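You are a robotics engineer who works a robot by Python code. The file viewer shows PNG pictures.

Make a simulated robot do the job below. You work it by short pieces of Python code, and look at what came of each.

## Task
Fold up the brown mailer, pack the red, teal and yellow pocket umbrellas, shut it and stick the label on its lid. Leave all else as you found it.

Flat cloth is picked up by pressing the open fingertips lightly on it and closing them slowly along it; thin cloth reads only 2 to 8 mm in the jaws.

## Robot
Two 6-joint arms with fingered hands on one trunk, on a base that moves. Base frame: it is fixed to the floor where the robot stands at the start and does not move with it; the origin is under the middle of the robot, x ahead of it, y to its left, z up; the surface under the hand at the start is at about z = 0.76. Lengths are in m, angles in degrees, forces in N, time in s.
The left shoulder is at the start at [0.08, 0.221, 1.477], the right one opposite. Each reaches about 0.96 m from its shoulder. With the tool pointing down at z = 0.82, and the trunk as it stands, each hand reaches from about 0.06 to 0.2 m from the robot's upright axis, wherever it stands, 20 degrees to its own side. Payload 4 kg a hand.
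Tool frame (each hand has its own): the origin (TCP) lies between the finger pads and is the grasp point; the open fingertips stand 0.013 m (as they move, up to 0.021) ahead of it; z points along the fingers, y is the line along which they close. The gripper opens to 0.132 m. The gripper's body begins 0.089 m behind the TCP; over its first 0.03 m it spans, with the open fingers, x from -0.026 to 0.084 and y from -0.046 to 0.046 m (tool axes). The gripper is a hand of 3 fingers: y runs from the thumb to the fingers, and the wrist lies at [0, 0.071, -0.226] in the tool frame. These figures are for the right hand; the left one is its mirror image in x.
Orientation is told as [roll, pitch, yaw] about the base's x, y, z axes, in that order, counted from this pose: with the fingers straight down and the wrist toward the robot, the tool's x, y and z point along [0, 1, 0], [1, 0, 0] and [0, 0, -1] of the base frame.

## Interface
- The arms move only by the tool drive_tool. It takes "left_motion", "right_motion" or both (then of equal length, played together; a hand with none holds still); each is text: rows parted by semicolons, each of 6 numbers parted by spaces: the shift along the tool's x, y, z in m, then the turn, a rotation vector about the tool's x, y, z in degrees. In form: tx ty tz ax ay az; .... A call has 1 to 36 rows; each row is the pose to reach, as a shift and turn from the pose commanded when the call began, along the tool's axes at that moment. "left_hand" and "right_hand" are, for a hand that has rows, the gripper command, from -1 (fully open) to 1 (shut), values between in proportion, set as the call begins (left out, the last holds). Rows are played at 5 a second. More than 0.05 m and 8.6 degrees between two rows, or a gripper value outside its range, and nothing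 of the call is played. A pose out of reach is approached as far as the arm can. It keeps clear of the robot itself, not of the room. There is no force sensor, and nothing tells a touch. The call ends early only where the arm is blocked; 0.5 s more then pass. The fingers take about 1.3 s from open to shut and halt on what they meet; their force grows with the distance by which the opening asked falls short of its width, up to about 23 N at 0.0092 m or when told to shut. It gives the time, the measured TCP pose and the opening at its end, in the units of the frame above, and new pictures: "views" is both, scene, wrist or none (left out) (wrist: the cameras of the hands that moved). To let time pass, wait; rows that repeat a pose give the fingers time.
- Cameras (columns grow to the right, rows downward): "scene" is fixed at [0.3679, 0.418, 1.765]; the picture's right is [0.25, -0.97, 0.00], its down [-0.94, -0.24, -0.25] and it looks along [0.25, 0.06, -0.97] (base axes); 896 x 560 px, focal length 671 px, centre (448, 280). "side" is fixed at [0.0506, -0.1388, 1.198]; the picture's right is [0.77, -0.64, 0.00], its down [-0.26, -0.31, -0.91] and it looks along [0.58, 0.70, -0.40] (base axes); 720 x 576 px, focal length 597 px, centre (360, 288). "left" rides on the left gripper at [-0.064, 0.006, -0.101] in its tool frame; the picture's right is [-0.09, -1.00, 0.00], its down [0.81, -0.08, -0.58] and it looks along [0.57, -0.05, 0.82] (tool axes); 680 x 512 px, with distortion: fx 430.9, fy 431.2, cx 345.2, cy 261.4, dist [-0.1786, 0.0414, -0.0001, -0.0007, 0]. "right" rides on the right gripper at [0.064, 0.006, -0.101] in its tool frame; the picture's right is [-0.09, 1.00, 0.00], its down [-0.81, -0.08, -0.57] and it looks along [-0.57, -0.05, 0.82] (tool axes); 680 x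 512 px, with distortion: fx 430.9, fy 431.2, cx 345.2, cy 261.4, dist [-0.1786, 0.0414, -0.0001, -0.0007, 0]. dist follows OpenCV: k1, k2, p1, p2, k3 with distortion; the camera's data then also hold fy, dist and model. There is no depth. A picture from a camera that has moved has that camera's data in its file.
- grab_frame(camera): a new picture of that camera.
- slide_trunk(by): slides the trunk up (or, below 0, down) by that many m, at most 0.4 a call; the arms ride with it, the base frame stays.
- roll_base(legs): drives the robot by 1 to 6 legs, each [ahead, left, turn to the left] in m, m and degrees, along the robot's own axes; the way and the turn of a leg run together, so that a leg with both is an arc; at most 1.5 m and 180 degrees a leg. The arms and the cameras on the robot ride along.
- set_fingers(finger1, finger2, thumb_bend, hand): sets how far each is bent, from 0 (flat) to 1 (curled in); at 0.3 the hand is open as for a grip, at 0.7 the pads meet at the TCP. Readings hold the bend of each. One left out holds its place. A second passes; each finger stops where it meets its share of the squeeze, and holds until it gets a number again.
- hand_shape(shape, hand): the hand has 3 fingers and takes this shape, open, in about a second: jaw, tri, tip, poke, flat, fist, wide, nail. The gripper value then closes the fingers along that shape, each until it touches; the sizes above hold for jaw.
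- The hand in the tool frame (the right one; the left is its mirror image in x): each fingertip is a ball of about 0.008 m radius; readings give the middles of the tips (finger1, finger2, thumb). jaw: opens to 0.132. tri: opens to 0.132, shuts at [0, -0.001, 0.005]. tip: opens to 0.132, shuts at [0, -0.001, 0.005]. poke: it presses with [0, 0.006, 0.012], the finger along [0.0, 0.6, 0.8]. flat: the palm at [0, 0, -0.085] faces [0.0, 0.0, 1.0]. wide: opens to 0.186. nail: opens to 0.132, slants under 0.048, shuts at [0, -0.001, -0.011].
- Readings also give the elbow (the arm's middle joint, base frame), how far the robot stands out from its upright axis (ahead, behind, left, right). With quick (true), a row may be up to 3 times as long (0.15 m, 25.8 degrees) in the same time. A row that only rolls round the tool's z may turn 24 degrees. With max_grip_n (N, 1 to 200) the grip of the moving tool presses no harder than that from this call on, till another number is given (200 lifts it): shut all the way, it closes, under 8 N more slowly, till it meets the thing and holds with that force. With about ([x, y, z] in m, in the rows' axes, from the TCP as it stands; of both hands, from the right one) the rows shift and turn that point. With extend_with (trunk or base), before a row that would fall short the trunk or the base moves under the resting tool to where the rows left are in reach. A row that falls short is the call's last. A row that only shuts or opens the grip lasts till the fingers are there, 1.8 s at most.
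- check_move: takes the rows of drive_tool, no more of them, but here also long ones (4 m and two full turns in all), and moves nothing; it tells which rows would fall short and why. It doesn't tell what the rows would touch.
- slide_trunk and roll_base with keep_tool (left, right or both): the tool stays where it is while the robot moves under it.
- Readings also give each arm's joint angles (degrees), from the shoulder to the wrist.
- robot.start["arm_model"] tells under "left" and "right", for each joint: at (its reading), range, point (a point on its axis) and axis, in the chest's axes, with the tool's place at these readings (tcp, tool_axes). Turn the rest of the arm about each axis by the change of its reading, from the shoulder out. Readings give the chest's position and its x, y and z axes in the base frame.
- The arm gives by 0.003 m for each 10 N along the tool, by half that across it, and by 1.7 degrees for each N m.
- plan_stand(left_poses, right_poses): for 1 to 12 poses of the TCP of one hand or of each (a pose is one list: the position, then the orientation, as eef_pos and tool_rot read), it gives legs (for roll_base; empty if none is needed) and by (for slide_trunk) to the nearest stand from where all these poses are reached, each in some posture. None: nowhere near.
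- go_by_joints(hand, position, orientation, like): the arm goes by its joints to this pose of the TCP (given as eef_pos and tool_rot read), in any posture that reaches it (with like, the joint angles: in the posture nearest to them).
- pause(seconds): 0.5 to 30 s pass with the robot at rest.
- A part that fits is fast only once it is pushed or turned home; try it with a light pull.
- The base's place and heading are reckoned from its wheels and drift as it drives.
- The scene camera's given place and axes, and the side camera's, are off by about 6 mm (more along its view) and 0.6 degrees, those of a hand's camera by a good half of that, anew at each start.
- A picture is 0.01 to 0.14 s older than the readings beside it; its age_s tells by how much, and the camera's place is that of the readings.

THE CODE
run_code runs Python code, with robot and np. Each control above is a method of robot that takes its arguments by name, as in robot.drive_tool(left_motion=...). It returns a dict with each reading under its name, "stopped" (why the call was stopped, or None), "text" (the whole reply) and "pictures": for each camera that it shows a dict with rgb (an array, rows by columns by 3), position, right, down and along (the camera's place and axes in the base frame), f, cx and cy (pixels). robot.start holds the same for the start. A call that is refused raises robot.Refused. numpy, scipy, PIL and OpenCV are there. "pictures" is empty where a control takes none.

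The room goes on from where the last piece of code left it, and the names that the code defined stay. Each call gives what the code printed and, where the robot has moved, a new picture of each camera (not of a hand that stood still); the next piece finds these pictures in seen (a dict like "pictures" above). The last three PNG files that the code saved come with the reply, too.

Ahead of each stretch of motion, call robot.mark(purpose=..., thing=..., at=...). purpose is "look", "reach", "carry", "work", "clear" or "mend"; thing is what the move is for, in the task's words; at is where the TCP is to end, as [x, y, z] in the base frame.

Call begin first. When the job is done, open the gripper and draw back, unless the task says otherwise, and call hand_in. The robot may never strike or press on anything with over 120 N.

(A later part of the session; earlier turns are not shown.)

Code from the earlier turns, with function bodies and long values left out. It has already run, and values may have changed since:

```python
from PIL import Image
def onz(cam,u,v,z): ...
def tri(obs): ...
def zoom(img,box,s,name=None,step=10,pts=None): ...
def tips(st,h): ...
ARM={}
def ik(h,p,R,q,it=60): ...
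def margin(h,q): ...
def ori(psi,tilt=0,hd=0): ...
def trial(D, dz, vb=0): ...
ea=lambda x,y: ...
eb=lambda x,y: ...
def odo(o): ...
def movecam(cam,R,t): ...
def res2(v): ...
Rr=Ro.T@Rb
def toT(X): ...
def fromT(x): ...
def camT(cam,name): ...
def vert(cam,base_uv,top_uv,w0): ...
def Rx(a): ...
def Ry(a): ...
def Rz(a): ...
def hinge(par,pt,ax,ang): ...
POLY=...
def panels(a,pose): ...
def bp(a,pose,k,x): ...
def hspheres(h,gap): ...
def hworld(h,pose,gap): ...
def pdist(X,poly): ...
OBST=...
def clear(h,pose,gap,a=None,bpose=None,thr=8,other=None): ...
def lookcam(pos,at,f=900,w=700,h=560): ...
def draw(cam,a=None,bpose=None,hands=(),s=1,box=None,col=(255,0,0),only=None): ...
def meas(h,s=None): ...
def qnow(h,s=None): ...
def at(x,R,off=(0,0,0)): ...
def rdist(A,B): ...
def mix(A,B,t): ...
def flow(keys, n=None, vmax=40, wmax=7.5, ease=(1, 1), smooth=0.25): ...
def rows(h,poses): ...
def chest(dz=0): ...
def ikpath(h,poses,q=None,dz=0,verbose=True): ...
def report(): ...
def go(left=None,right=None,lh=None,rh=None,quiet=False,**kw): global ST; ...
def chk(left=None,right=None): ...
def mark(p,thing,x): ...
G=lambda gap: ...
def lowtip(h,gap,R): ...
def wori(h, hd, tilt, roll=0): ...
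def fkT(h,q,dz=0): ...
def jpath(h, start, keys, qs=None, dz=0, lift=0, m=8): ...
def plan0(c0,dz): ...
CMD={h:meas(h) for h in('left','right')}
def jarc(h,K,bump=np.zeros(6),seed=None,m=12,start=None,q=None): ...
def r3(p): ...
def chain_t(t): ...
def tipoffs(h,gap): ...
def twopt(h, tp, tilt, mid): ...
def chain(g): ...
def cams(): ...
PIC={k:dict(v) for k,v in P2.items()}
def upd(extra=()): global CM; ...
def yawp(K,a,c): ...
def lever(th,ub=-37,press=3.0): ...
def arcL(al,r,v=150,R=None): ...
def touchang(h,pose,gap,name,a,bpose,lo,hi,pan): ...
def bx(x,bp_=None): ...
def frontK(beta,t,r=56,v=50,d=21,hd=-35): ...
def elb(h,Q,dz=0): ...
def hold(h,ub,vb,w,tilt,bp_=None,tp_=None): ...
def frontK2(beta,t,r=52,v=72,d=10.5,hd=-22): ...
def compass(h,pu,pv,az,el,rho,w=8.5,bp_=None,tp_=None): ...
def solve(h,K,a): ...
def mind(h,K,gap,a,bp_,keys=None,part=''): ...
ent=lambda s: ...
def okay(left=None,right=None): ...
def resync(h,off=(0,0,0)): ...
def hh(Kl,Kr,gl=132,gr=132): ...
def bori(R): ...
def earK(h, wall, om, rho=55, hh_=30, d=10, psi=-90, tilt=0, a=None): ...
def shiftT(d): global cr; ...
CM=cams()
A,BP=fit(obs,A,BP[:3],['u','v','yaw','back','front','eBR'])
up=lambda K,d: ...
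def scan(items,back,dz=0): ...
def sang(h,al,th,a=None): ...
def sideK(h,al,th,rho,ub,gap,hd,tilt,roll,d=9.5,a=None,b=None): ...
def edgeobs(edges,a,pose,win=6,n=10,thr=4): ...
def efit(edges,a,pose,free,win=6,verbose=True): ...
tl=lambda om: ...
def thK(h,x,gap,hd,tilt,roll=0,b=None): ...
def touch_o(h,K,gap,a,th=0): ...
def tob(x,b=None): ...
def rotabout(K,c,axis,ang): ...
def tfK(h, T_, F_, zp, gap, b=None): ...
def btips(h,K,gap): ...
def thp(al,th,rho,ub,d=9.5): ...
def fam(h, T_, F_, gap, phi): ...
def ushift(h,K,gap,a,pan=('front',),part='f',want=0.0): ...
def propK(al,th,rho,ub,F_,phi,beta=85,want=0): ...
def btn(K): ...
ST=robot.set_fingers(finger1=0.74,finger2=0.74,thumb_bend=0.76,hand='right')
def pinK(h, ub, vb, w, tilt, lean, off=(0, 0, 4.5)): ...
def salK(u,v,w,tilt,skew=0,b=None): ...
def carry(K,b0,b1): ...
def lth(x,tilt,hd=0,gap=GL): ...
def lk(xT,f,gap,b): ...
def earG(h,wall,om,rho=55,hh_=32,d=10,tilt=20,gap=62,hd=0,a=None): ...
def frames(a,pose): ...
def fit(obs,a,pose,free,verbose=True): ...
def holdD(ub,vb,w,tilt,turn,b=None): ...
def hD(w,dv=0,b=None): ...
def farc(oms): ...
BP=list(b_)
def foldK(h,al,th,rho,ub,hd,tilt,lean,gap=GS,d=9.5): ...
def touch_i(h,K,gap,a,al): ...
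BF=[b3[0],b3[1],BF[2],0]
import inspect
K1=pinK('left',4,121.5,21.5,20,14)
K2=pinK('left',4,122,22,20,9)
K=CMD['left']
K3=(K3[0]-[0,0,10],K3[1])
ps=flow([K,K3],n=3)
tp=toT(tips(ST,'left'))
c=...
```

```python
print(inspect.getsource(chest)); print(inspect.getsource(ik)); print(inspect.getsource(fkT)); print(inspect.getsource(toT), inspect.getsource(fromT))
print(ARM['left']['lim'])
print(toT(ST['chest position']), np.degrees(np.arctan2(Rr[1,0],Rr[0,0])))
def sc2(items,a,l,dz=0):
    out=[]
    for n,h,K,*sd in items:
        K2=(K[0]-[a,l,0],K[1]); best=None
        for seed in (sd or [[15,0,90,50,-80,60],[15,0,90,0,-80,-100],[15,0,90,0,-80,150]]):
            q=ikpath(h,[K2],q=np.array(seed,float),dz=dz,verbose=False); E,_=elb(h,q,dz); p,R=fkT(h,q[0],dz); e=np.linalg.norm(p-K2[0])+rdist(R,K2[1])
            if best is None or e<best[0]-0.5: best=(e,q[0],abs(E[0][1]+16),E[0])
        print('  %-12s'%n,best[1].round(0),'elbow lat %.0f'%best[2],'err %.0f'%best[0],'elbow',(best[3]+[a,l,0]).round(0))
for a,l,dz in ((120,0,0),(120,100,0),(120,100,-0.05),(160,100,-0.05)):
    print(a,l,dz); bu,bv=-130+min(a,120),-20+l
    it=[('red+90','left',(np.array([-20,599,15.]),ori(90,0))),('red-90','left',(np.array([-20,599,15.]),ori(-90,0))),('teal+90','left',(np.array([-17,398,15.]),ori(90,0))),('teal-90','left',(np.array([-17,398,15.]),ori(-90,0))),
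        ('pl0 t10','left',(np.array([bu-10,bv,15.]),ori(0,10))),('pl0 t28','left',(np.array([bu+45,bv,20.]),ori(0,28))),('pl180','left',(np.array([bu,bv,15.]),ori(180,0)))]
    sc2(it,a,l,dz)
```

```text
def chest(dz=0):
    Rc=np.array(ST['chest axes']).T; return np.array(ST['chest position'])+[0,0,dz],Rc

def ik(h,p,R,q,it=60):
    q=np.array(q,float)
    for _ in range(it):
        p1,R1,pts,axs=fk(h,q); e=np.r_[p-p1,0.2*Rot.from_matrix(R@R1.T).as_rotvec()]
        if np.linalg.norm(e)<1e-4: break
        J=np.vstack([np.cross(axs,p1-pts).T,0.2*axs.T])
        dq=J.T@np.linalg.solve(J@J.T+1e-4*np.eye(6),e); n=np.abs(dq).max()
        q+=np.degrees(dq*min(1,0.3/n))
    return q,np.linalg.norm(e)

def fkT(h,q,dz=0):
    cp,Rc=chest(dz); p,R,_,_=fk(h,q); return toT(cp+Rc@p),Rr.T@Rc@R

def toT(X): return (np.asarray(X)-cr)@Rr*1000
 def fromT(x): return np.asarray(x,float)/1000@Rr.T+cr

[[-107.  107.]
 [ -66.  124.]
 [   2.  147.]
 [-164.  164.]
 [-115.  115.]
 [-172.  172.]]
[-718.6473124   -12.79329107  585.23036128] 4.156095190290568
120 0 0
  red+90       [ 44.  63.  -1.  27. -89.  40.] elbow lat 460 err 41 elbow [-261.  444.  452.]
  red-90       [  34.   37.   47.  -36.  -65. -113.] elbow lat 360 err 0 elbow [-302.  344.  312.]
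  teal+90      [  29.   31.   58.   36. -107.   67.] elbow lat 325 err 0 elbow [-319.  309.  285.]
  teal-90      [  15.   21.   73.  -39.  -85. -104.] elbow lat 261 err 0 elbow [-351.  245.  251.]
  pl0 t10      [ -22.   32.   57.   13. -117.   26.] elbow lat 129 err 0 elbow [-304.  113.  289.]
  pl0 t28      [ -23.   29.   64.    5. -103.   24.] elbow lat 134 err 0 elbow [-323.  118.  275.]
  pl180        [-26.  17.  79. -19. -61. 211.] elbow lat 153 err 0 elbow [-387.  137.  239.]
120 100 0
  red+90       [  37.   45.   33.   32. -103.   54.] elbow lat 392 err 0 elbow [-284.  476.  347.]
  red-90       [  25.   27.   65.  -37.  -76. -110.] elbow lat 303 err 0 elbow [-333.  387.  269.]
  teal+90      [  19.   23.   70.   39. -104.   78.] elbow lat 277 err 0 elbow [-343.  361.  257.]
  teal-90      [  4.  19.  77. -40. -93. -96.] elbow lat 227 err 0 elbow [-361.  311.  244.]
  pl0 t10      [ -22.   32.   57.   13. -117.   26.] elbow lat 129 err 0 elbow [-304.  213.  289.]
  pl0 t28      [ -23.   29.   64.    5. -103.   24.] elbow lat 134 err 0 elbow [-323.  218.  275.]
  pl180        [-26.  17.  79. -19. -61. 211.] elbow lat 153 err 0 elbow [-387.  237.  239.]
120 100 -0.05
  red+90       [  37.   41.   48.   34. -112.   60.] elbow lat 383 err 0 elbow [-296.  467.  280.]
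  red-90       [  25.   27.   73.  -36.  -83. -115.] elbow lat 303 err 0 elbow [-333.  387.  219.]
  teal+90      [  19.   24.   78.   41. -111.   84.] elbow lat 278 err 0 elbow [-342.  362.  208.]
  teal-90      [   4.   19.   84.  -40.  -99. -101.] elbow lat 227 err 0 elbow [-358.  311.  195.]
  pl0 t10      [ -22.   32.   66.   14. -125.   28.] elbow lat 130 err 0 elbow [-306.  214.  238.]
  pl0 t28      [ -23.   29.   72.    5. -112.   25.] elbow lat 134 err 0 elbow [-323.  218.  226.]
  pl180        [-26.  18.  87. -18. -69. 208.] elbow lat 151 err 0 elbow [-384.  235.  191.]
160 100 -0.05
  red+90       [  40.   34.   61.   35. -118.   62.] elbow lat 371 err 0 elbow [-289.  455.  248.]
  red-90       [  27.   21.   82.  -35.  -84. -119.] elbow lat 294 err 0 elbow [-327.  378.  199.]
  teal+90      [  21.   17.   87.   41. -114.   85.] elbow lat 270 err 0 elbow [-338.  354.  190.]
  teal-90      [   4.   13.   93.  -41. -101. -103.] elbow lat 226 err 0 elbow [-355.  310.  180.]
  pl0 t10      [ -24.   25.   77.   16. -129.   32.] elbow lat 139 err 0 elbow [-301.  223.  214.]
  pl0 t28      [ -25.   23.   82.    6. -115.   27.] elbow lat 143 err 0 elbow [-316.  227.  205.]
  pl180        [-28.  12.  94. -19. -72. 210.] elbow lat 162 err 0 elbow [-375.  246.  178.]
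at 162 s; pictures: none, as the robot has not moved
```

```python
for a,l,dz,bu,bv in ((120,0,0,-10,110),(120,0,0.04,-10,120),(140,0,0.04,10,120)):
    print(a,l,dz,bu,bv)
    it=[('red-90','left',(np.array([-20,599,15.]),ori(-90,0))),('red up','left',(np.array([-20,599,115.]),ori(-90,0))),('teal-90','left',(np.array([-17,398,15.]),ori(-90,0))),('teal up','left',(np.array([-17,398,115.]),ori(-90,0))),
        ('pl0 t8','left',(np.array([bu-10,bv,15.]),ori(0,8))),('pl0 t8 up','left',(np.array([bu-10,bv,115.]),ori(0,8))),('pl0 t18 up','left',(np.array([bu-10,bv,115.]),ori(0,18))),('pl0 t28','left',(np.array([bu+45,bv,20.]),ori(0,28))),('pl180','left',(np.array([bu,bv,15.]),ori(180,0))),('pl180up','left',(np.array([bu,bv,115.]),ori(180,0)))]
    sc2(it,a,l,dz)
print(wori('left',0,20,0).round(2)); print(ori(0,28).round(2))
```

```text
120 0 0 -10 110
  red-90       [  34.   37.   47.  -36.  -65. -113.] elbow lat 360 err 0 elbow [-302.  344.  312.]
  red up       [  34.   36.   66.  -33.  -79. -124.] elbow lat 357 err 0 elbow [-307.  341.  307.]
  teal-90      [  15.   21.   73.  -39.  -85. -104.] elbow lat 261 err 0 elbow [-351.  245.  251.]
  teal up      [  15.   23.   87.  -39.  -97. -114.] elbow lat 263 err 0 elbow [-341.  247.  257.]
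  pl0 t8       [  -9.   26.   66.    7. -125.   12.] elbow lat 185 err 0 elbow [-320.  169.  268.]
  pl0 t8 up    [  -9.   28.   81.    8. -140.   15.] elbow lat 184 err 0 elbow [-312.  168.  273.]
  pl0 t18 up   [ -10.   22.   91.    6. -135.   14.] elbow lat 187 err 0 elbow [-346.  171.  252.]
  pl0 t28      [  -9.   22.   75.    2. -108.   11.] elbow lat 188 err 0 elbow [-347.  172.  252.]
  pl180        [-11.  10.  89.  -9. -60. 194.] elbow lat 198 err 0 elbow [-417.  182.  224.]
  pl180up      [-11.  13. 102.  -8. -76. 191.] elbow lat 194 err 0 elbow [-399.  178.  229.]
120 0 0.04 -10 120
  red-90       [  34.   41.   33.  -40.  -57. -106.] elbow lat 370 err 0 elbow [-287.  354.  369.]
  red up       [  34.   36.   60.  -34.  -74. -120.] elbow lat 356 err 0 elbow [-308.  340.  345.]
  teal-90      [ 15.  22.  65. -39. -79. -99.] elbow lat 262 err 0 elbow [-347.  246.  293.]
  teal up      [  15.   22.   82.  -39.  -92. -110.] elbow lat 262 err 0 elbow [-348.  246.  293.]
  pl0 t8       [  -8.   27.   59.    5. -118.   10.] elbow lat 188 err 0 elbow [-316.  172.  310.]
  pl0 t8 up    [  -8.   26.   76.    7. -135.   12.] elbow lat 189 err 0 elbow [-319.  173.  308.]
  pl0 t18 up   [  -9.   20.   87.    5. -129.   12.] elbow lat 192 err 0 elbow [-356.  176.  287.]
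  pl0 t28      [  -8.   22.   68.    2. -102.   10.] elbow lat 191 err 0 elbow [-346.  175.  292.]
  pl180        [-10.  10.  83.  -9. -53. 194.] elbow lat 201 err 0 elbow [-418.  185.  263.]
  pl180up      [-10.  11.  98.  -7. -70. 191.] elbow lat 199 err 0 elbow [-411.  183.  266.]
140 0 0.04 10 120
  red-90       [  35.   36.   43.  -38.  -60. -110.] elbow lat 360 err 0 elbow [-292.  344.  344.]
  red up       [  35.   33.   65.  -33.  -75. -122.] elbow lat 351 err 0 elbow [-305.  335.  331.]
  teal-90      [  15.   18.   71.  -39.  -80. -101.] elbow lat 258 err 0 elbow [-348.  242.  283.]
  teal up      [  15.   19.   87.  -39.  -93. -111.] elbow lat 259 err 0 elbow [-346.  243.  284.]
  pl0 t8       [  -8.   27.   59.    5. -118.   10.] elbow lat 188 err 0 elbow [-296.  172.  310.]
  pl0 t8 up    [  -8.   26.   76.    7. -135.   12.] elbow lat 189 err 0 elbow [-299.  173.  308.]
  pl0 t18 up   [  -9.   20.   87.    5. -129.   12.] elbow lat 192 err 0 elbow [-336.  176.  287.]
  pl0 t28      [  -8.   22.   68.    2. -102.   10.] elbow lat 191 err 0 elbow [-326.  175.  292.]
  pl180        [-10.  10.  83.  -9. -53. 194.] elbow lat 201 err 0 elbow [-398.  185.  263.]
  pl180up      [-10.  11.  98.  -7. -70. 191.] elbow lat 199 err 0 elbow [-391.  183.  266.]
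[[-0.94  0.    0.34]
 [ 0.    1.    0.  ]
 [-0.34  0.   -0.94]]
[[ 0.    0.88  0.47]
 [ 1.    0.    0.  ]
 [ 0.    0.47 -0.88]]
at 162 s; pictures: none, as the robot has not moved
```

```python
pl,Rl=meas('left'); KL=(CMD['left'][0]+[0.5,1,8.6],CMD['left'][1]); KR=(CMD['right'][0]+[1.5,0,10],CMD['right'][1])
mark('carry','brown mailer',KL[0]+[120,0,0])
go(left=flow([CMD['left'],KL],n=2),right=flow([CMD['right'],KR],n=2))
pre={h:meas(h) for h in('left','right')}; preC=dict(CMD)
ST=robot.roll_base(legs=[[0.12,0,0]])
print(ST['stopped'],ST['robot x, y, heading'])
for h in('left','right'): print(h,(meas(h)[0]-pre[h][0]).round(1),rdist(meas(h)[1],pre[h][1]))
```

```text
left tcp [-135.5   99.3   25.8] off [ 1.  -1.8  0.1] rot off 0.4 gap 16.9 q [ -8.   6.  95.  30. -76.  95.] tips [[-124.6, 113.8, 28.1], [-146.8, 111.1, 20.5], [-135.3, 91.1, 24.5]]
right tcp [-93.4 -62.6  18.1] off [ 1.5  0.  -1.8] rot off 0.4 gap 131.6 q [ -9.  18.  75.  45. -89.  56.] tips [[-43.1, -118.1, 21.9], [-61.8, -127.9, 9.8], [-131.3, 1.6, 12.4]]
t 162.9 stopped None chest z 1.3463
None [-0.0149, 0.2698, 2.9]
left [117.9  -2.4   0.5] 0.3162277298936387
right [118.1  -2.4   1. ] 0.09999999999999801
at 165 s; pictures: scene, right, left, side
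```

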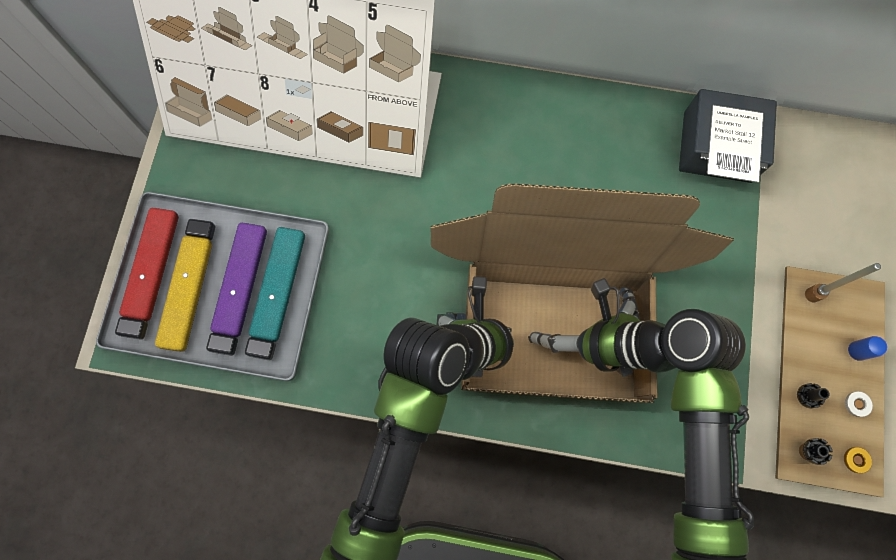

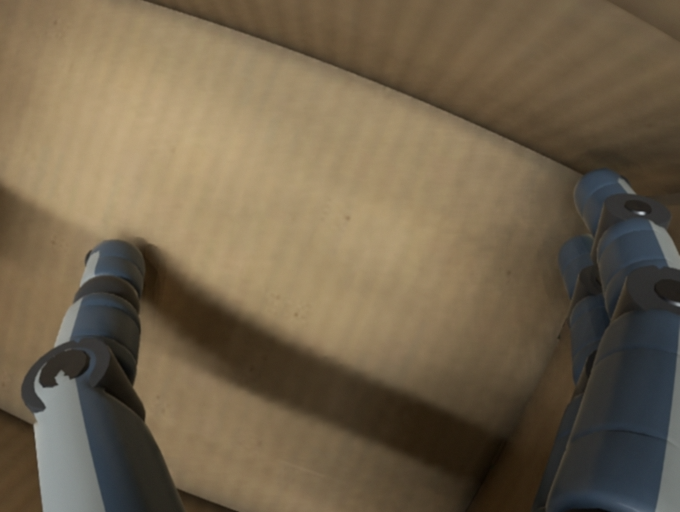

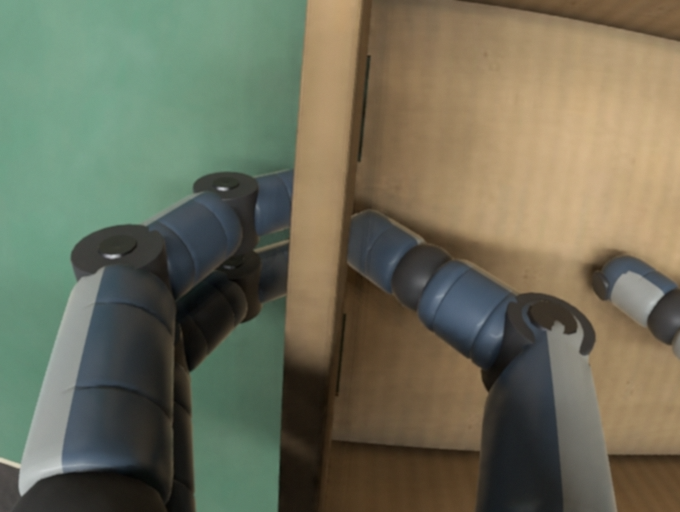

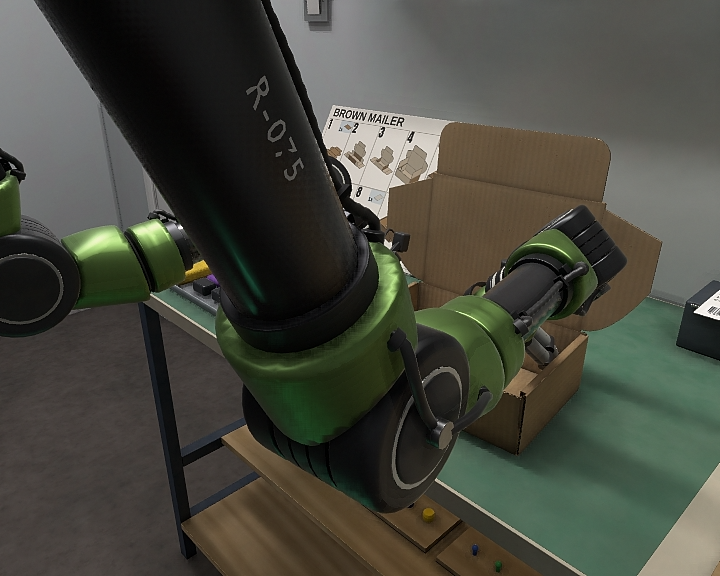

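```python
upd()
for h in('left','right'):
    Rm=Rz(-0.2); CMD[h]=(preC[h][0]+(meas(h)[0]-pre[h][0])*[1,1,0],Rm@preC[h][1])
report()
A.update(oL=90,rL=90,iL=90)
BP=[BP[0]+120,BP[1]-4,5.3,0]
Image.fromarray(draw(CM['scene'],A,BP,s=3,box=(410,160,760,420),only=('floor','front','back','lid','tuck','wL','wR','oL','oR'))).save('a.png')
zoom(PIC['scene']['rgb'],(410,160,760,420),3,'b.png')
print(POLY.keys())
```

```text
left tcp [-17.5  97.   26.3] off [ 1.  -1.8  0.6] rot off 0.7 gap 16.7 q [ -8.   6.  95.  31. -76.  95.] tips [[-6.7, 111.5, 28.6], [-28.9, 108.7, 20.9], [-17.4, 88.7, 25.1]]
right tcp [ 24.7 -65.   19.1] off [ 1.5  0.  -0.8] rot off 0.4 gap 131.0 q [ -8.  18.  75.  45. -89.  56.] tips [[74.9, -120.6, 22.9], [56.9, -132.0, 11.0], [-13.0, -0.7, 13.4]]
t 165.0 stopped None chest z 1.3462
dict_keys(['base', 'front', 'back', 'lid', 'tuck', 'eFL', 'eBL', 'oL', 'rL', 'iL', 'wL', 'eFR', 'eBR', 'oR', 'rR', 'iR', 'wR'])
at 165 s; pictures: a.png, b.png
```

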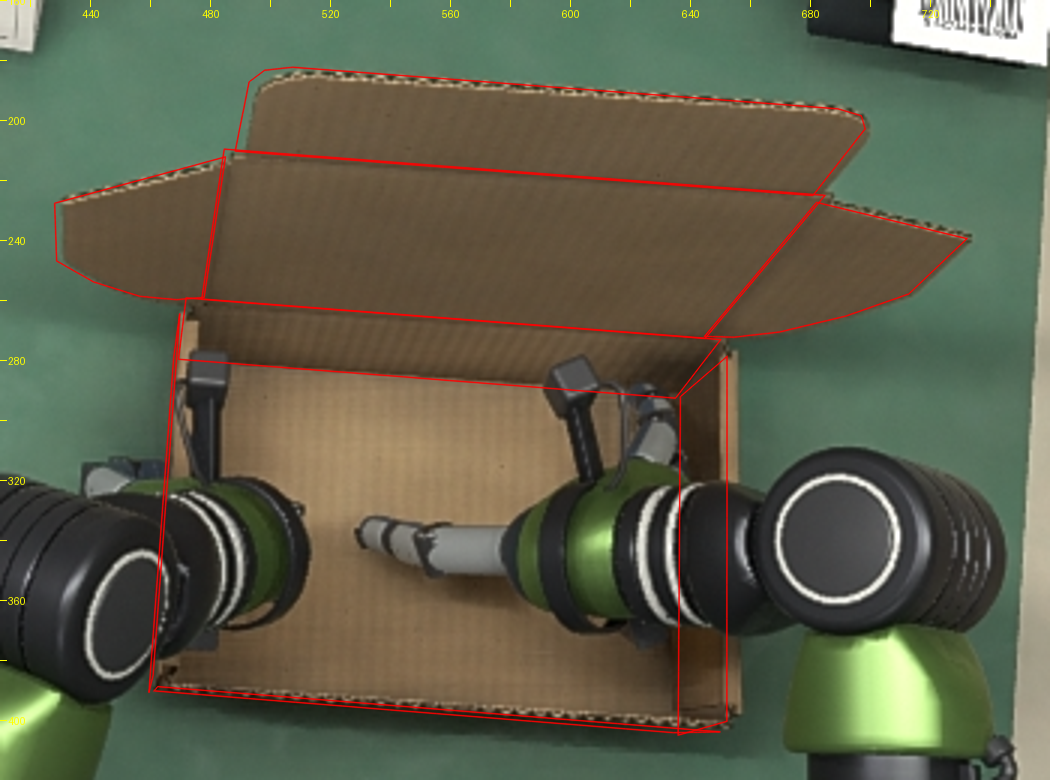

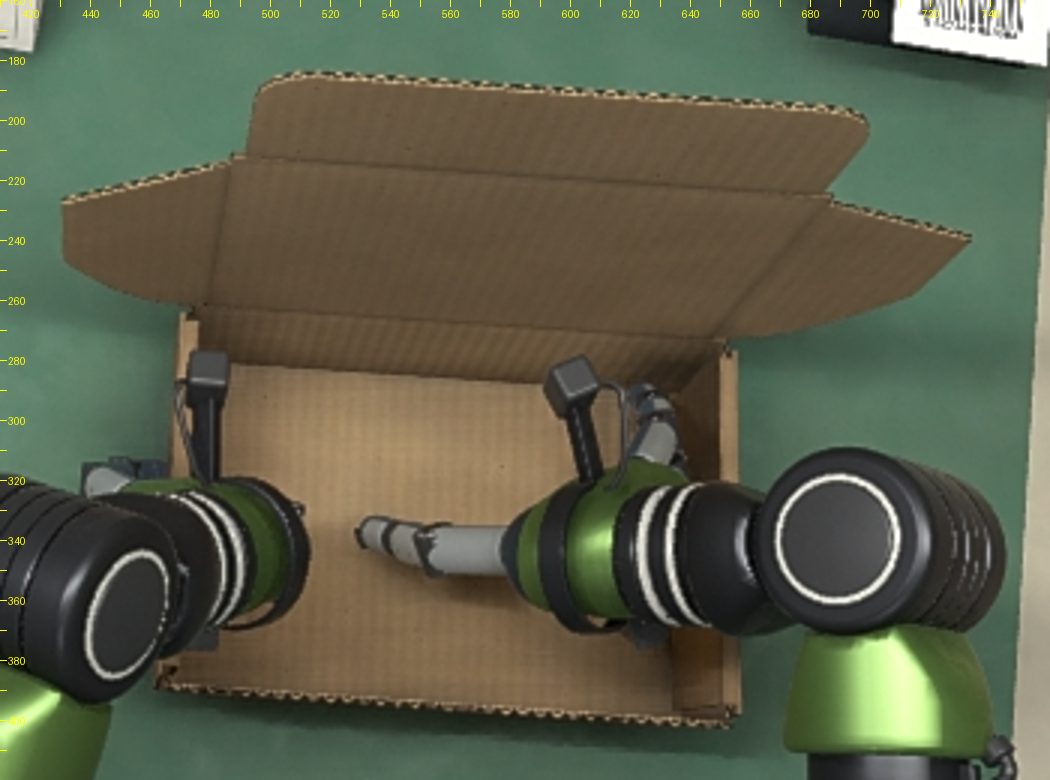

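```python
BP=[-15,-26,5.5,0]; BFR=[BP[0]+2.5,BP[1]-1,5.5,0]
K0=CMD['right']
keys=[K0,(K0[0]+[-22,12,30],K0[1]),(K0[0]+[-45,12,105],K0[1]),(np.array([-45,-120,135.]),Rz(0)@ori(-70,30,0))]
pr=flow(keys,vmax=42)
for K in pr: print(K[0].round(0),clear('right',K,132,A,BFR,thr=8))
Q=ikpath('right',pr); print(np.abs(elb('right',Q)[0][:,1]+16).min())
L0=CMD['left']; L1=(L0[0]+[-16,150,0],L0[1])
pl_=flow([L0,L1],vmax=30)
print(len(pr),len(pl_)); Q=ikpath('left',pl_); print(np.abs(elb('left',Q)[0][:,1]+16).min())
pl2=[L0]*4+pl_
for i,K in enumerate(pl2):
    b=[BFR[0]+K[0][0]-L0[0][0],BFR[1]+K[0][1]-L0[0][1],4,0]; print(i,clear('right',pr[min(i,len(pr)-1)],132,A,b,thr=15))
print(okay(left=pl2,right=pr))
```

```text
[ 15. -60.  32.] iR/f2:7
[  1. -54.  55.] 
[-11. -53.  91.] 
[-24. -61. 123.] 
[-34. -88. 130.] 
[ -41. -109.  133.] 
[ -45. -120.  135.] 
right 7 rows; end q [ -9.   6. 113.  35. -97.  79.] margins [ 96.  72.  34. 119.  14.  93.] min|q6| 91 step 8 err 0.0000 elbow [-453. -230.  215.]
200.85477667324298
7 7
left 7 rows; end q [ 14.   5.  96.  38. -88.  77.] margins [ 93.  70.  50. 126.  27.  79.] min|q6| 77 step 4 err 0.0000 elbow [-450.  217.  215.]
209.33434657609678
0 back/f1tip:9 back/f1:12 eBR/f2:11 eBR/f2tip:13 oR/f2:14 rR/f2:12 iR/f2:9 iR/f2tip:11
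1 
2 
3 
4 
5 
6 
7 
8 
9 
10 
True
at 165 s; pictures: scene, side
```

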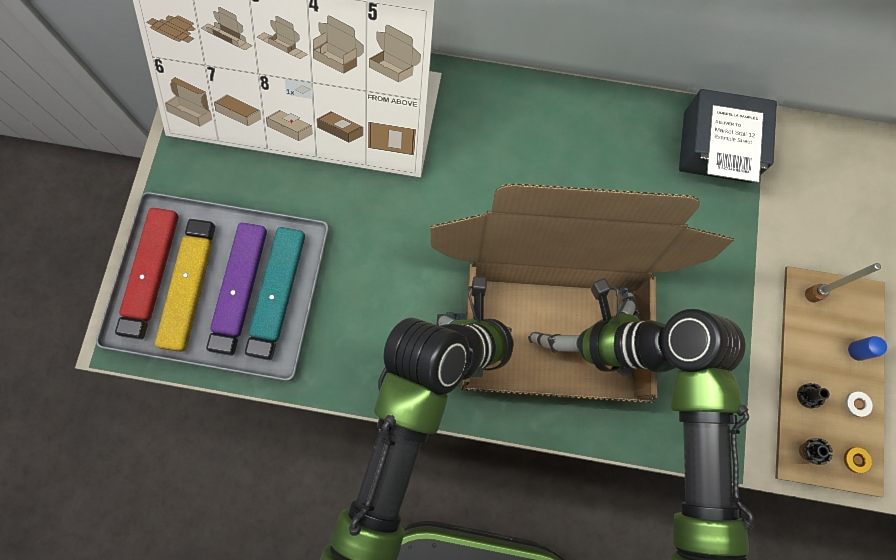

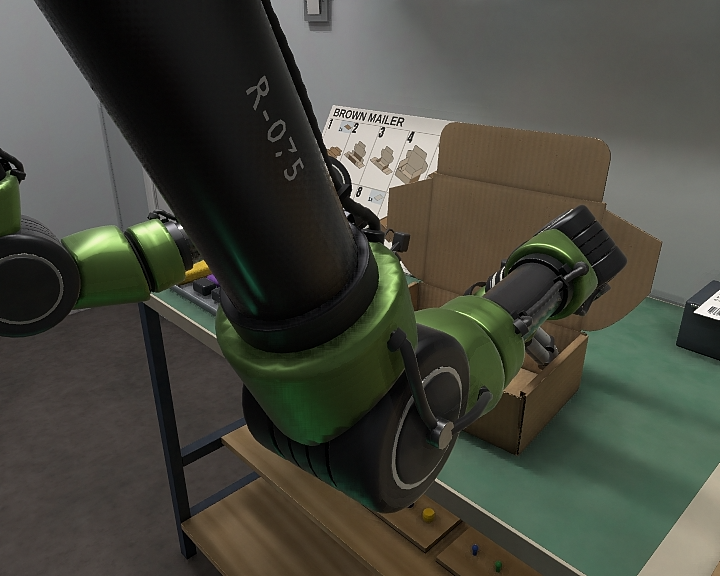

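```python
mark('carry','brown mailer',L1[0])
go(left=pl2,right=pr)
```

```text
left tcp [-33.1 248.7  26.4] off [ 1.5 -0.   0.7] rot off 0.7 gap 16.7 q [ 14.   4.  97.  38. -88.  78.] tips [[-22.1, 261.9, 28.3], [-44.4, 260.4, 21.0], [-32.9, 240.5, 25.2]]
right tcp [ -44.  -121.6  133.6] off [ 1.  -1.6 -1.4] rot off 0.2 gap 131.0 q [ -8.   5. 113.  36. -97.  79.] tips [[-9.7, -186.8, 147.4], [-29.1, -194.8, 135.0], [-63.9, -51.2, 118.2]]
t 167.8 stopped None chest z 1.3462
at 168 s; pictures: scene, right, left, side
```

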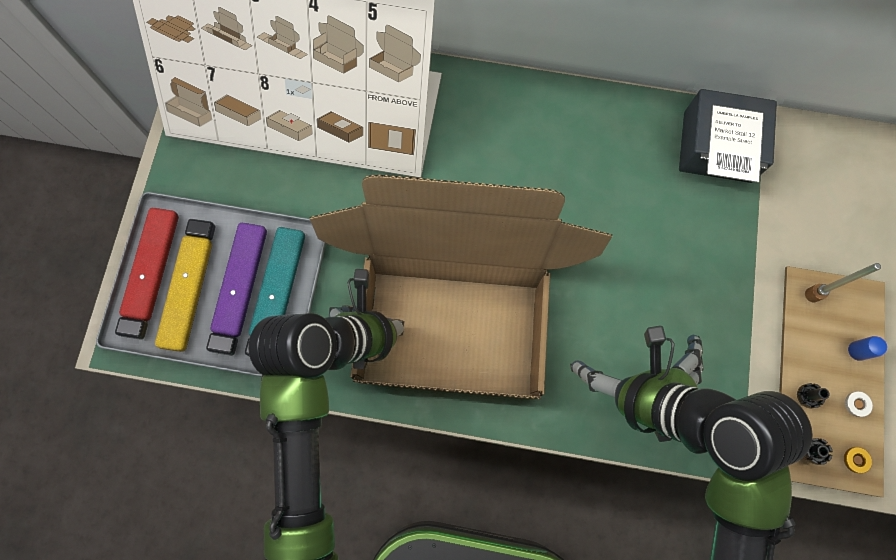

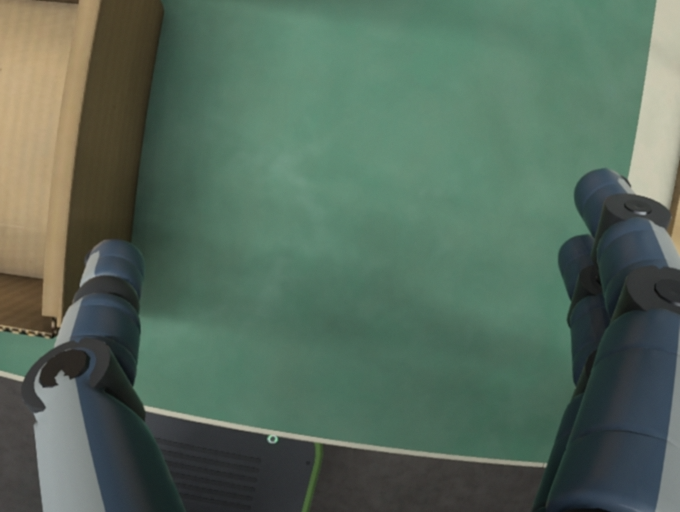

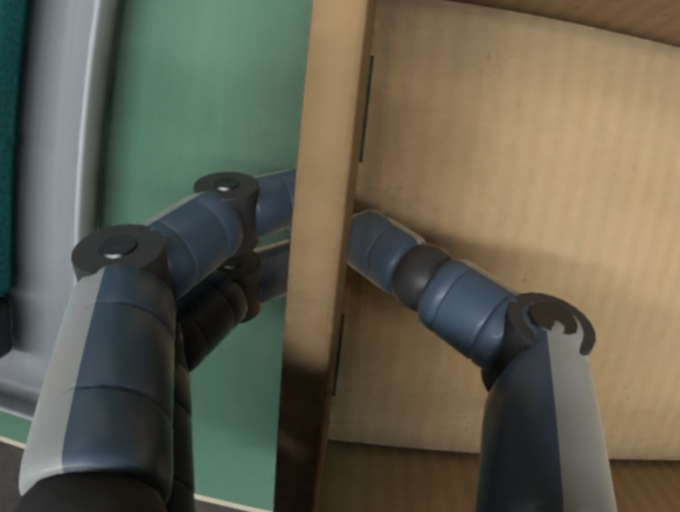

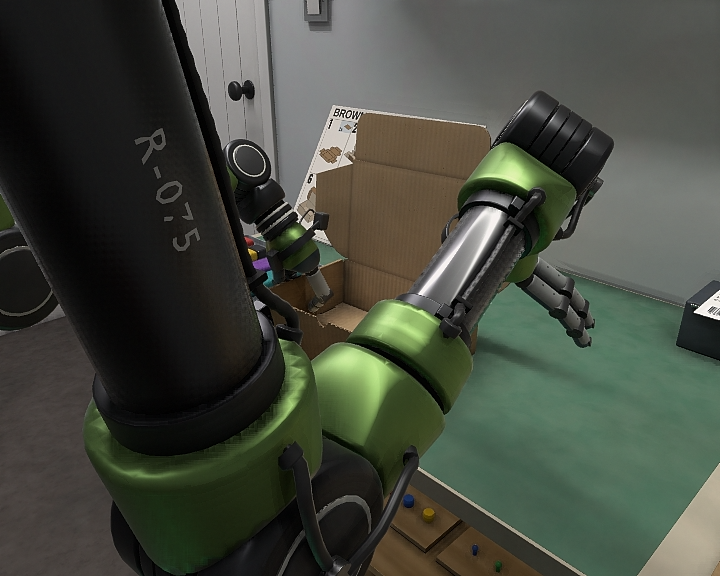

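```python
upd()
BP=[-30,126,3,0]; BF=[BP[0]+5,BP[1]-1,3,0]
K0=CMD['left']
keys=[K0,(K0[0]+[-1,0,6],K0[1]),(K0[0]+[-12,6,60],K0[1]),(np.array([-52,275,125.]),ori(82,16,0))]
ps=[(K0[0]+[0,0,1],K0[1])]+flow(keys,vmax=35)
for K in ps: print(K[0].round(0),clear('left',K,58,A,BF,thr=8))
ikpath('left',ps)
mark('clear','left wall of the mailer',ps[-1][0])
go(left=ps,lh=G(60))
```

```text
[-35. 249.  27.] 
[-37. 250.  37.] 
[-41. 252.  57.] 
[-46. 256.  84.] 
[-49. 265. 105.] 
[-51. 271. 118.] 
[-52. 275. 125.] 
left 7 rows; end q [  20.   12.  104.   45. -115.   78.] margins [ 87.  71.  41. 119.   0.  90.] min|q6| 88 step 8 err 0.0000 elbow [-410.  239.  226.]
left tcp [-54.4 274.9 125.9] off [-2.4 -0.1  0.9] rot off 0.5 gap 59.7 q [  20.   11.  106.   45. -115.   78.] tips [[-36.9, 310.6, 125.7], [-60.1, 314.5, 118.9], [-58.2, 236.3, 120.9]]
right tcp [ -44.1 -121.5  133.7] off [ 0.9 -1.5 -1.3] rot off 0.2 gap 131.0 q [ -8.   5. 113.  36. -97.  79.] tips [[-9.9, -186.7, 147.5], [-29.3, -194.7, 135.1], [-64.1, -51.0, 118.3]]
t 170.8 stopped None chest z 1.3462
at 171 s; pictures: scene, left, side
```

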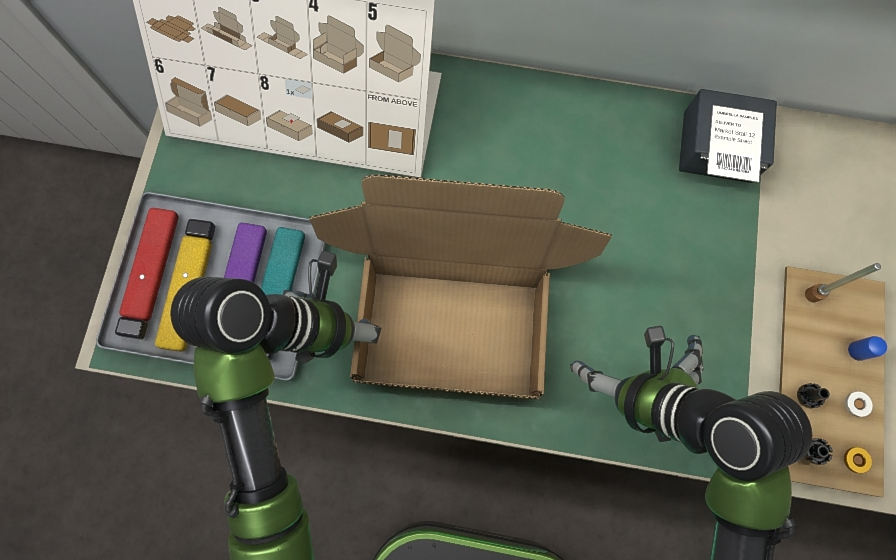

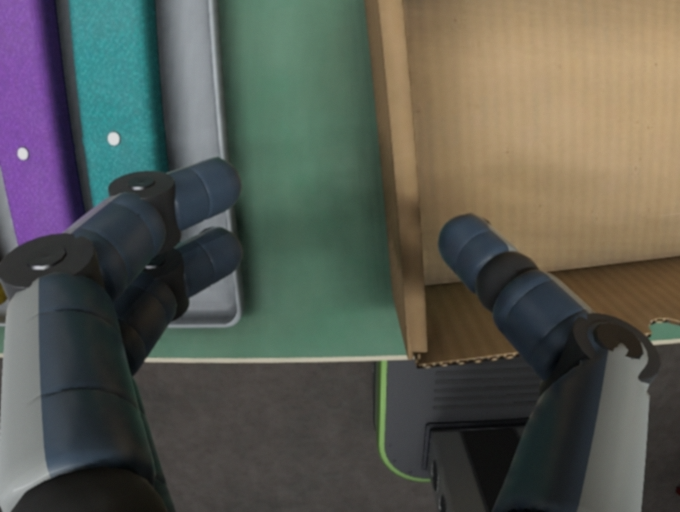

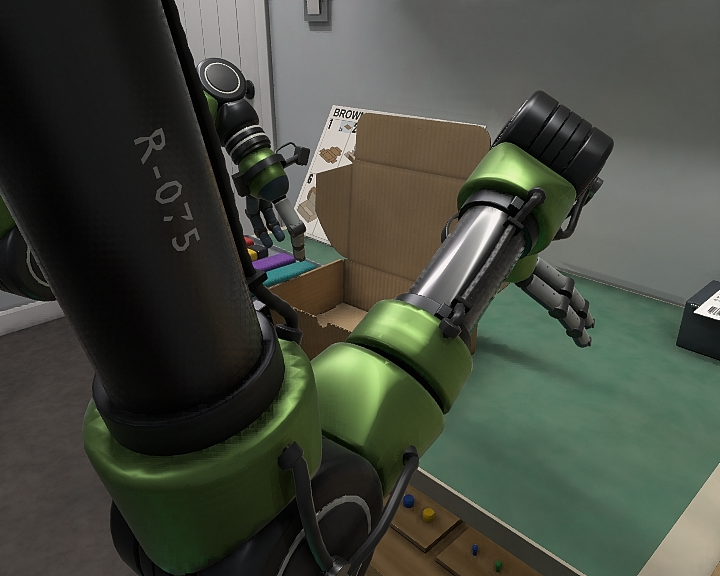

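```python
upd()
ed=[('scene','tuck',(402,-95),(402,95)),('scene','tuck',(330,-116),(385,-115)),('scene','tuck',(330,116),(385,115)),('scene','wR',(236,-189.7),(298,-189.7)),('scene','wR',(298.5,-189.7),(322,-119.5)),('scene','wL',(236,189.7),(298,189.7)),('scene','wL',(298.5,189.7),(322,119.5)),
    ('scene','front',(-162.7,-125),(-162.7,-30)),('scene','front',(-162.7,30),(-162.7,125)),('scene','back',(85,-110),(85,110)),('scene','lid',(328,-110),(328,110)),('scene','lid',(163.5,-110),(163.5,110)),('side','tuck',(402,-50),(402,95)),('side','tuck',(330,116),(385,115))]
A,BP=efit(ed,A,BP,['u','v','yaw','lid','wL','wR','front','back'],win=5)
Image.fromarray(draw(CM['scene'],A,BP,s=3,box=(300,160,630,420),only=('base','front','back','lid','tuck','wL','wR'))).save('a.png')
zoom(PIC['scene']['rgb'],(80,180,400,400),3.5,'b.png')
zoom(PIC['left']['rgb'],(0,0,680,512),1.6,'c.png',step=20)
```

```text
{'u': -33.1, 'v': 123.7, 'yaw': 4.8, 'lid': -0.2, 'wL': 9.7, 'wR': -0.6, 'front': 85.9, 'back': 85.3} n 137 rms 0.82
at 171 s; pictures: a.png, b.png, c.png
```

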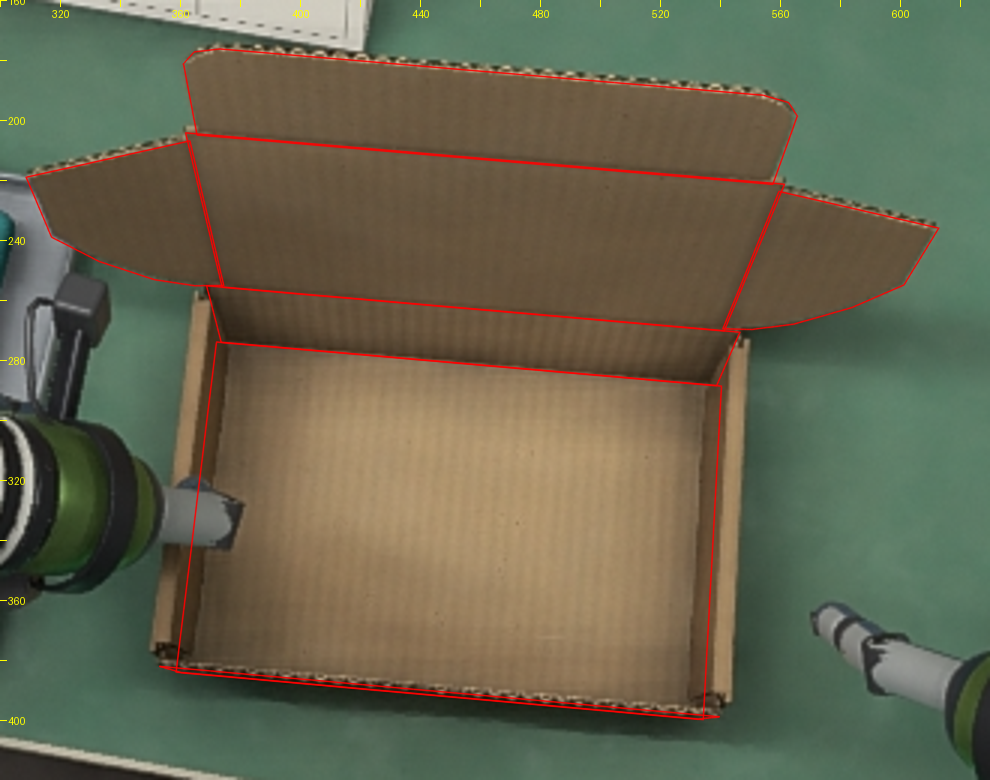

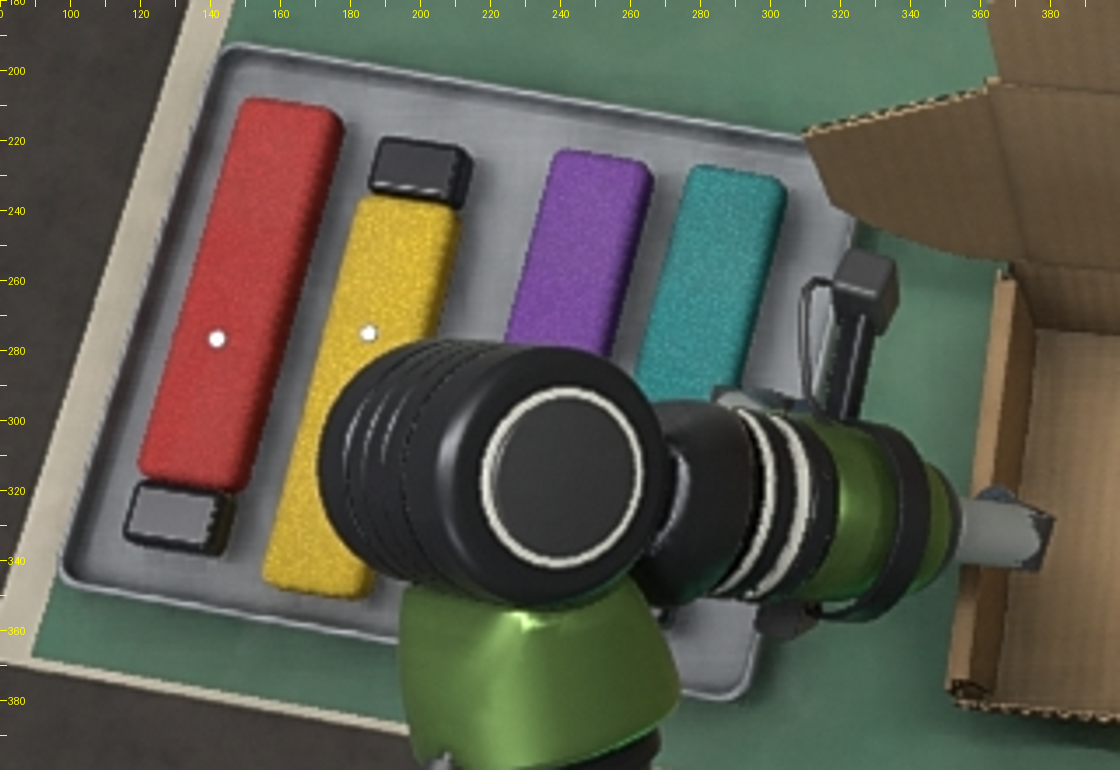

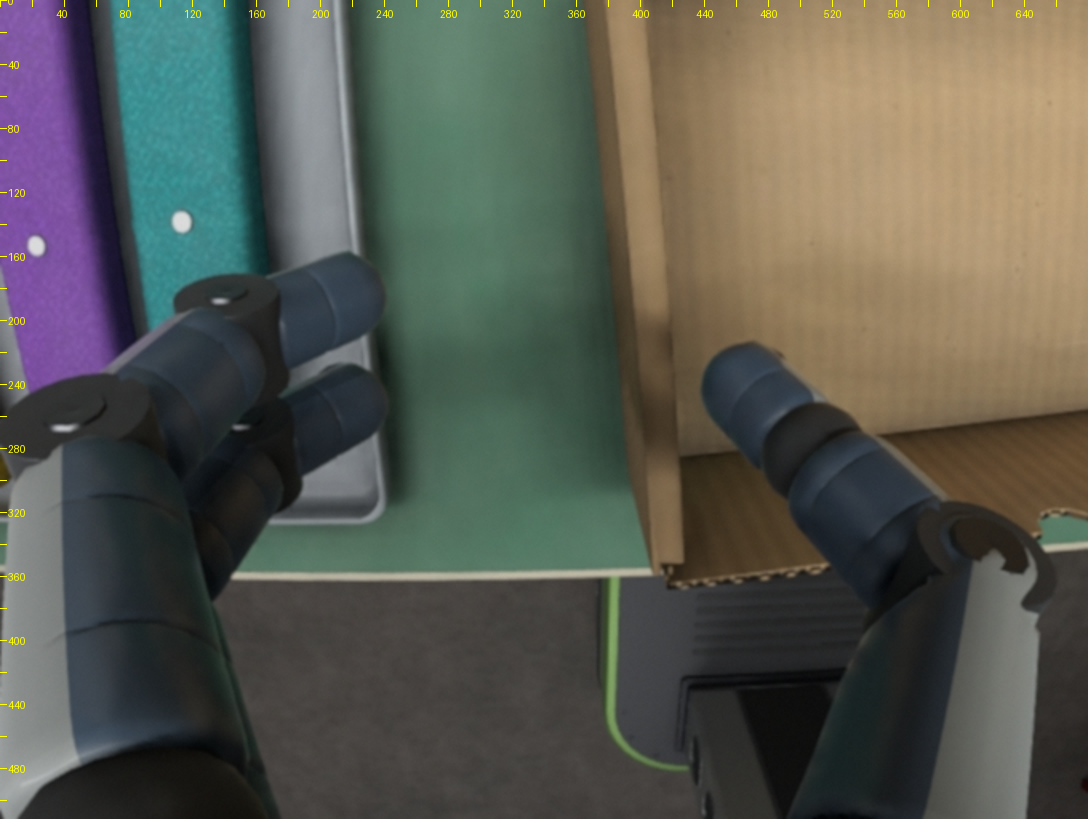

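```python
BF=[BP[0]+5,BP[1]-1,BP[2],0]
LC0=dict(CM['left']); SC0=dict(CM['scene'])
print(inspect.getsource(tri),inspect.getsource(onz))
for n,a,b in (('teal',(113.5,138.5),(272,297)),('purple',(22.5,153.5),(233,292.5))):
    print(n,onz(CM['left'],np.array(a),21),onz(CM['scene'],np.array(b),21),onz(CM['left'],np.array(a),31),onz(CM['scene'],np.array(b),31))
print(onz(CM['scene'],np.array((142,277)),21),onz(CM['scene'],np.array((185,275)),21))
KP=(np.array([-18,597,85.]),ori(-90,0))
dense=jarc('left',KP,seed=[34,36,60,-33,-75,-122],bump=np.array([0,0,0,0,0,0]))
ps=flow(dense,vmax=42,wmax=18,smooth=0.05)
for K in ps: print(K[0].round(0),clear('left',K,60,A,BF,thr=20))
Q=ikpath('left',ps); print(Q.round(0))
```

```text
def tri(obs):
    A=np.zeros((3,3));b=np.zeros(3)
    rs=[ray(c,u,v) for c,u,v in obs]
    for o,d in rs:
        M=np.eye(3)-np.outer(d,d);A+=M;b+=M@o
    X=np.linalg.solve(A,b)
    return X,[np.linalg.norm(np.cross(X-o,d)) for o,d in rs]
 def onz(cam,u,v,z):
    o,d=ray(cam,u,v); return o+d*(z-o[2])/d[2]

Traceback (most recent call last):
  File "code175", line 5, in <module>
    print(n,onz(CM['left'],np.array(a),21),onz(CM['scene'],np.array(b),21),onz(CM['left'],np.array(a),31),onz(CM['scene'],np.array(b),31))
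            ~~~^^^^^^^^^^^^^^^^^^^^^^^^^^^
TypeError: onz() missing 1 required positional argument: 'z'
at 171 s; pictures: none, as the robot has not moved
```

```python
for n,a,b in (('teal',(113.5,138.5),(272,297)),('purple',(22.5,153.5),(233,292.5))):
    print(n,[onz(CM[c],*p,z).round(1) for z in (21,31) for c,p in (('left',a),('scene',b))],tri([(CM['left'],*a),(CM['scene'],*b)]))
print(onz(CM['scene'],142,277,21),onz(CM['scene'],185,275,21),CM['scene']['position'])
KP=(np.array([-18,597,85.]),ori(-90,0))
dense=jarc('left',KP,seed=[34,36,60,-33,-75,-122],bump=np.array([0,0,0,0,0,0]))
ps=flow(dense,vmax=42,wmax=18,smooth=0.05)
for K in ps: print(K[0].round(0),clear('left',K,60,A,BF,thr=20))
Q=ikpath('left',ps); print(Q.round(0))
```

```text
teal [array([-21.5, 397.2,  21. ]), array([-25.8, 397.9,  21. ]), array([-21.4, 391.6,  31. ]), array([-27.7, 394.9,  31. ])] (array([-22.61371201, 402.05477871,  10.34554962]), [np.float64(1.421974056110188), np.float64(1.4219740561101764)])
purple [array([-24.2, 456.7,  21. ]), array([-29.1, 457.1,  21. ]), array([-24. , 448.5,  31. ]), array([-31. , 453.6,  31. ])] (array([-26.11301632, 460.30016331,  15.0497545 ]), [np.float64(2.0406205054472952), np.float64(2.040620505447226)])
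[-29.35072655 598.19085551  21.        ] [-15.14724646 535.29424843  21.        ] [-213.98887954  104.84517299 1002.0205434 ]
[-39. 286. 124.] 
[-16. 307. 123.] 
[ 13. 335. 124.] 
[ 41. 364. 127.] wL/cam:18
[ 67. 394. 130.] wL/cam:8
[ 84. 420. 131.] wL/cam:15
[ 92. 441. 128.] 
[ 91. 460. 120.] 
[ 82. 481. 109.] 
[ 65. 504.  97.] 
[ 41. 532.  88.] 
[ 14. 562.  83.] 
[ -7. 584.  84.] 
[-18. 597.  85.] 
left 14 rows; end q [  34.   36.   61.  -34.  -75. -121.] margins [ 73.  79.  44. 121.   1.  51.] min|q6| 75 step 19 err 0.0001 elbow [-307.  339.  305.]
[[  20.   13.  103.   43. -114.   72.]
 [  21.   14.  101.   39. -112.   62.]
 [  22.   16.   98.   33. -109.   48.]
 [  23.   18.   94.   27. -106.   32.]
 [  25.   20.   90.   19. -102.   13.]
 [  26.   22.   86.   12.  -98.   -6.]
 [  27.   24.   82.    5.  -95.  -24.]
 [  29.   27.   78.   -2.  -91.  -41.]
 [  30.   29.   75.   -9.  -88.  -58.]
 [  31.   31.   71.  -15.  -85.  -75.]
 [  32.   33.   67.  -22.  -82.  -90.]
 [  33.   34.   64.  -28.  -79. -105.]
 [  34.   36.   62.  -32.  -77. -115.]
 [  34.   36.   61.  -34.  -75. -121.]]
at 171 s; pictures: none, as the robot has not moved
```

```python
def pathturn(P0,P1,psi0,psi1,t0,t1,tb,m=16,bump=(0,0,0)):
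    out=[]
    for s in np.linspace(0,1,m+1):
        out.append((P0*(1-s)+P1*s+np.array(bump)*np.sin(np.pi*s),ori(psi0*(1-s)+psi1*s,t0*(1-s)+t1*s+tb*np.sin(np.pi*s))))
    return out
dense=pathturn(CMD['left'][0],KP[0],82,-90,16,0,30,bump=(15,10,-5))
ps=flow(dense,vmax=42,wmax=17,smooth=0.0)
for K in ps: print(K[0].round(0),clear('left',K,60,A,BF,thr=25))
Q=ikpath('left',ps); print(Q.round(0))
print(robot.check_move(left_motion=rows('left',ps))['text'][:300])
```

```text
[-49. 288. 123.] 
[-44. 311. 119.] 
[-37. 342. 115.] 
[-31. 373. 110.] 
[-26. 404. 105.] 
[-21. 435. 101.] 
[-18. 466.  98.] 
[-17. 494.  94.] 
[-16. 521.  92.] 
[-16. 546.  89.] 
[-17. 570.  87.] 
[-18. 587.  86.] 
[-18. 597.  85.] 
left 13 rows; end q [  34.   36.   61.  -34.  -75. -121.] margins [ 73.  78.  43. 120.  -7.  51.] min|q6| 75 step 22 err 0.0001 elbow [-307.  339.  305.]
[[  22.   12.  104.   44. -117.   69.]
 [  24.   13.  102.   40. -120.   53.]
 [  26.   13.  100.   32. -122.   32.]
 [  28.   14.   99.   22. -121.   10.]
 [  30.   15.   97.   11. -118.  -10.]
 [  31.   16.   94.    0. -113.  -28.]
 [  31.   18.   91.  -10. -107.  -45.]
 [  32.   21.   88.  -18. -101.  -60.]
 [  32.   23.   83.  -25.  -95.  -75.]
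 [  32.   27.   77.  -30.  -89.  -89.]
 [  33.   31.   71.  -33.  -83. -104.]
 [  34.   34.   65.  -34.  -78. -115.]
 [  34.   36.   61.  -34.  -75. -121.]]
left hand would fall short: row 1, 2, 3, 4, 5, 6, 7, 8, 9, 10, 11, 12, 13 (row 1: joint 5 at its end (1 is at the shoulder); short by 0.007 m and 4.0 degrees; another posture of the arm reaches the last pose; with extend_with the robot looks for a place from which the rows are in reach)
left fingert
at 171 s; pictures: scene, side
```

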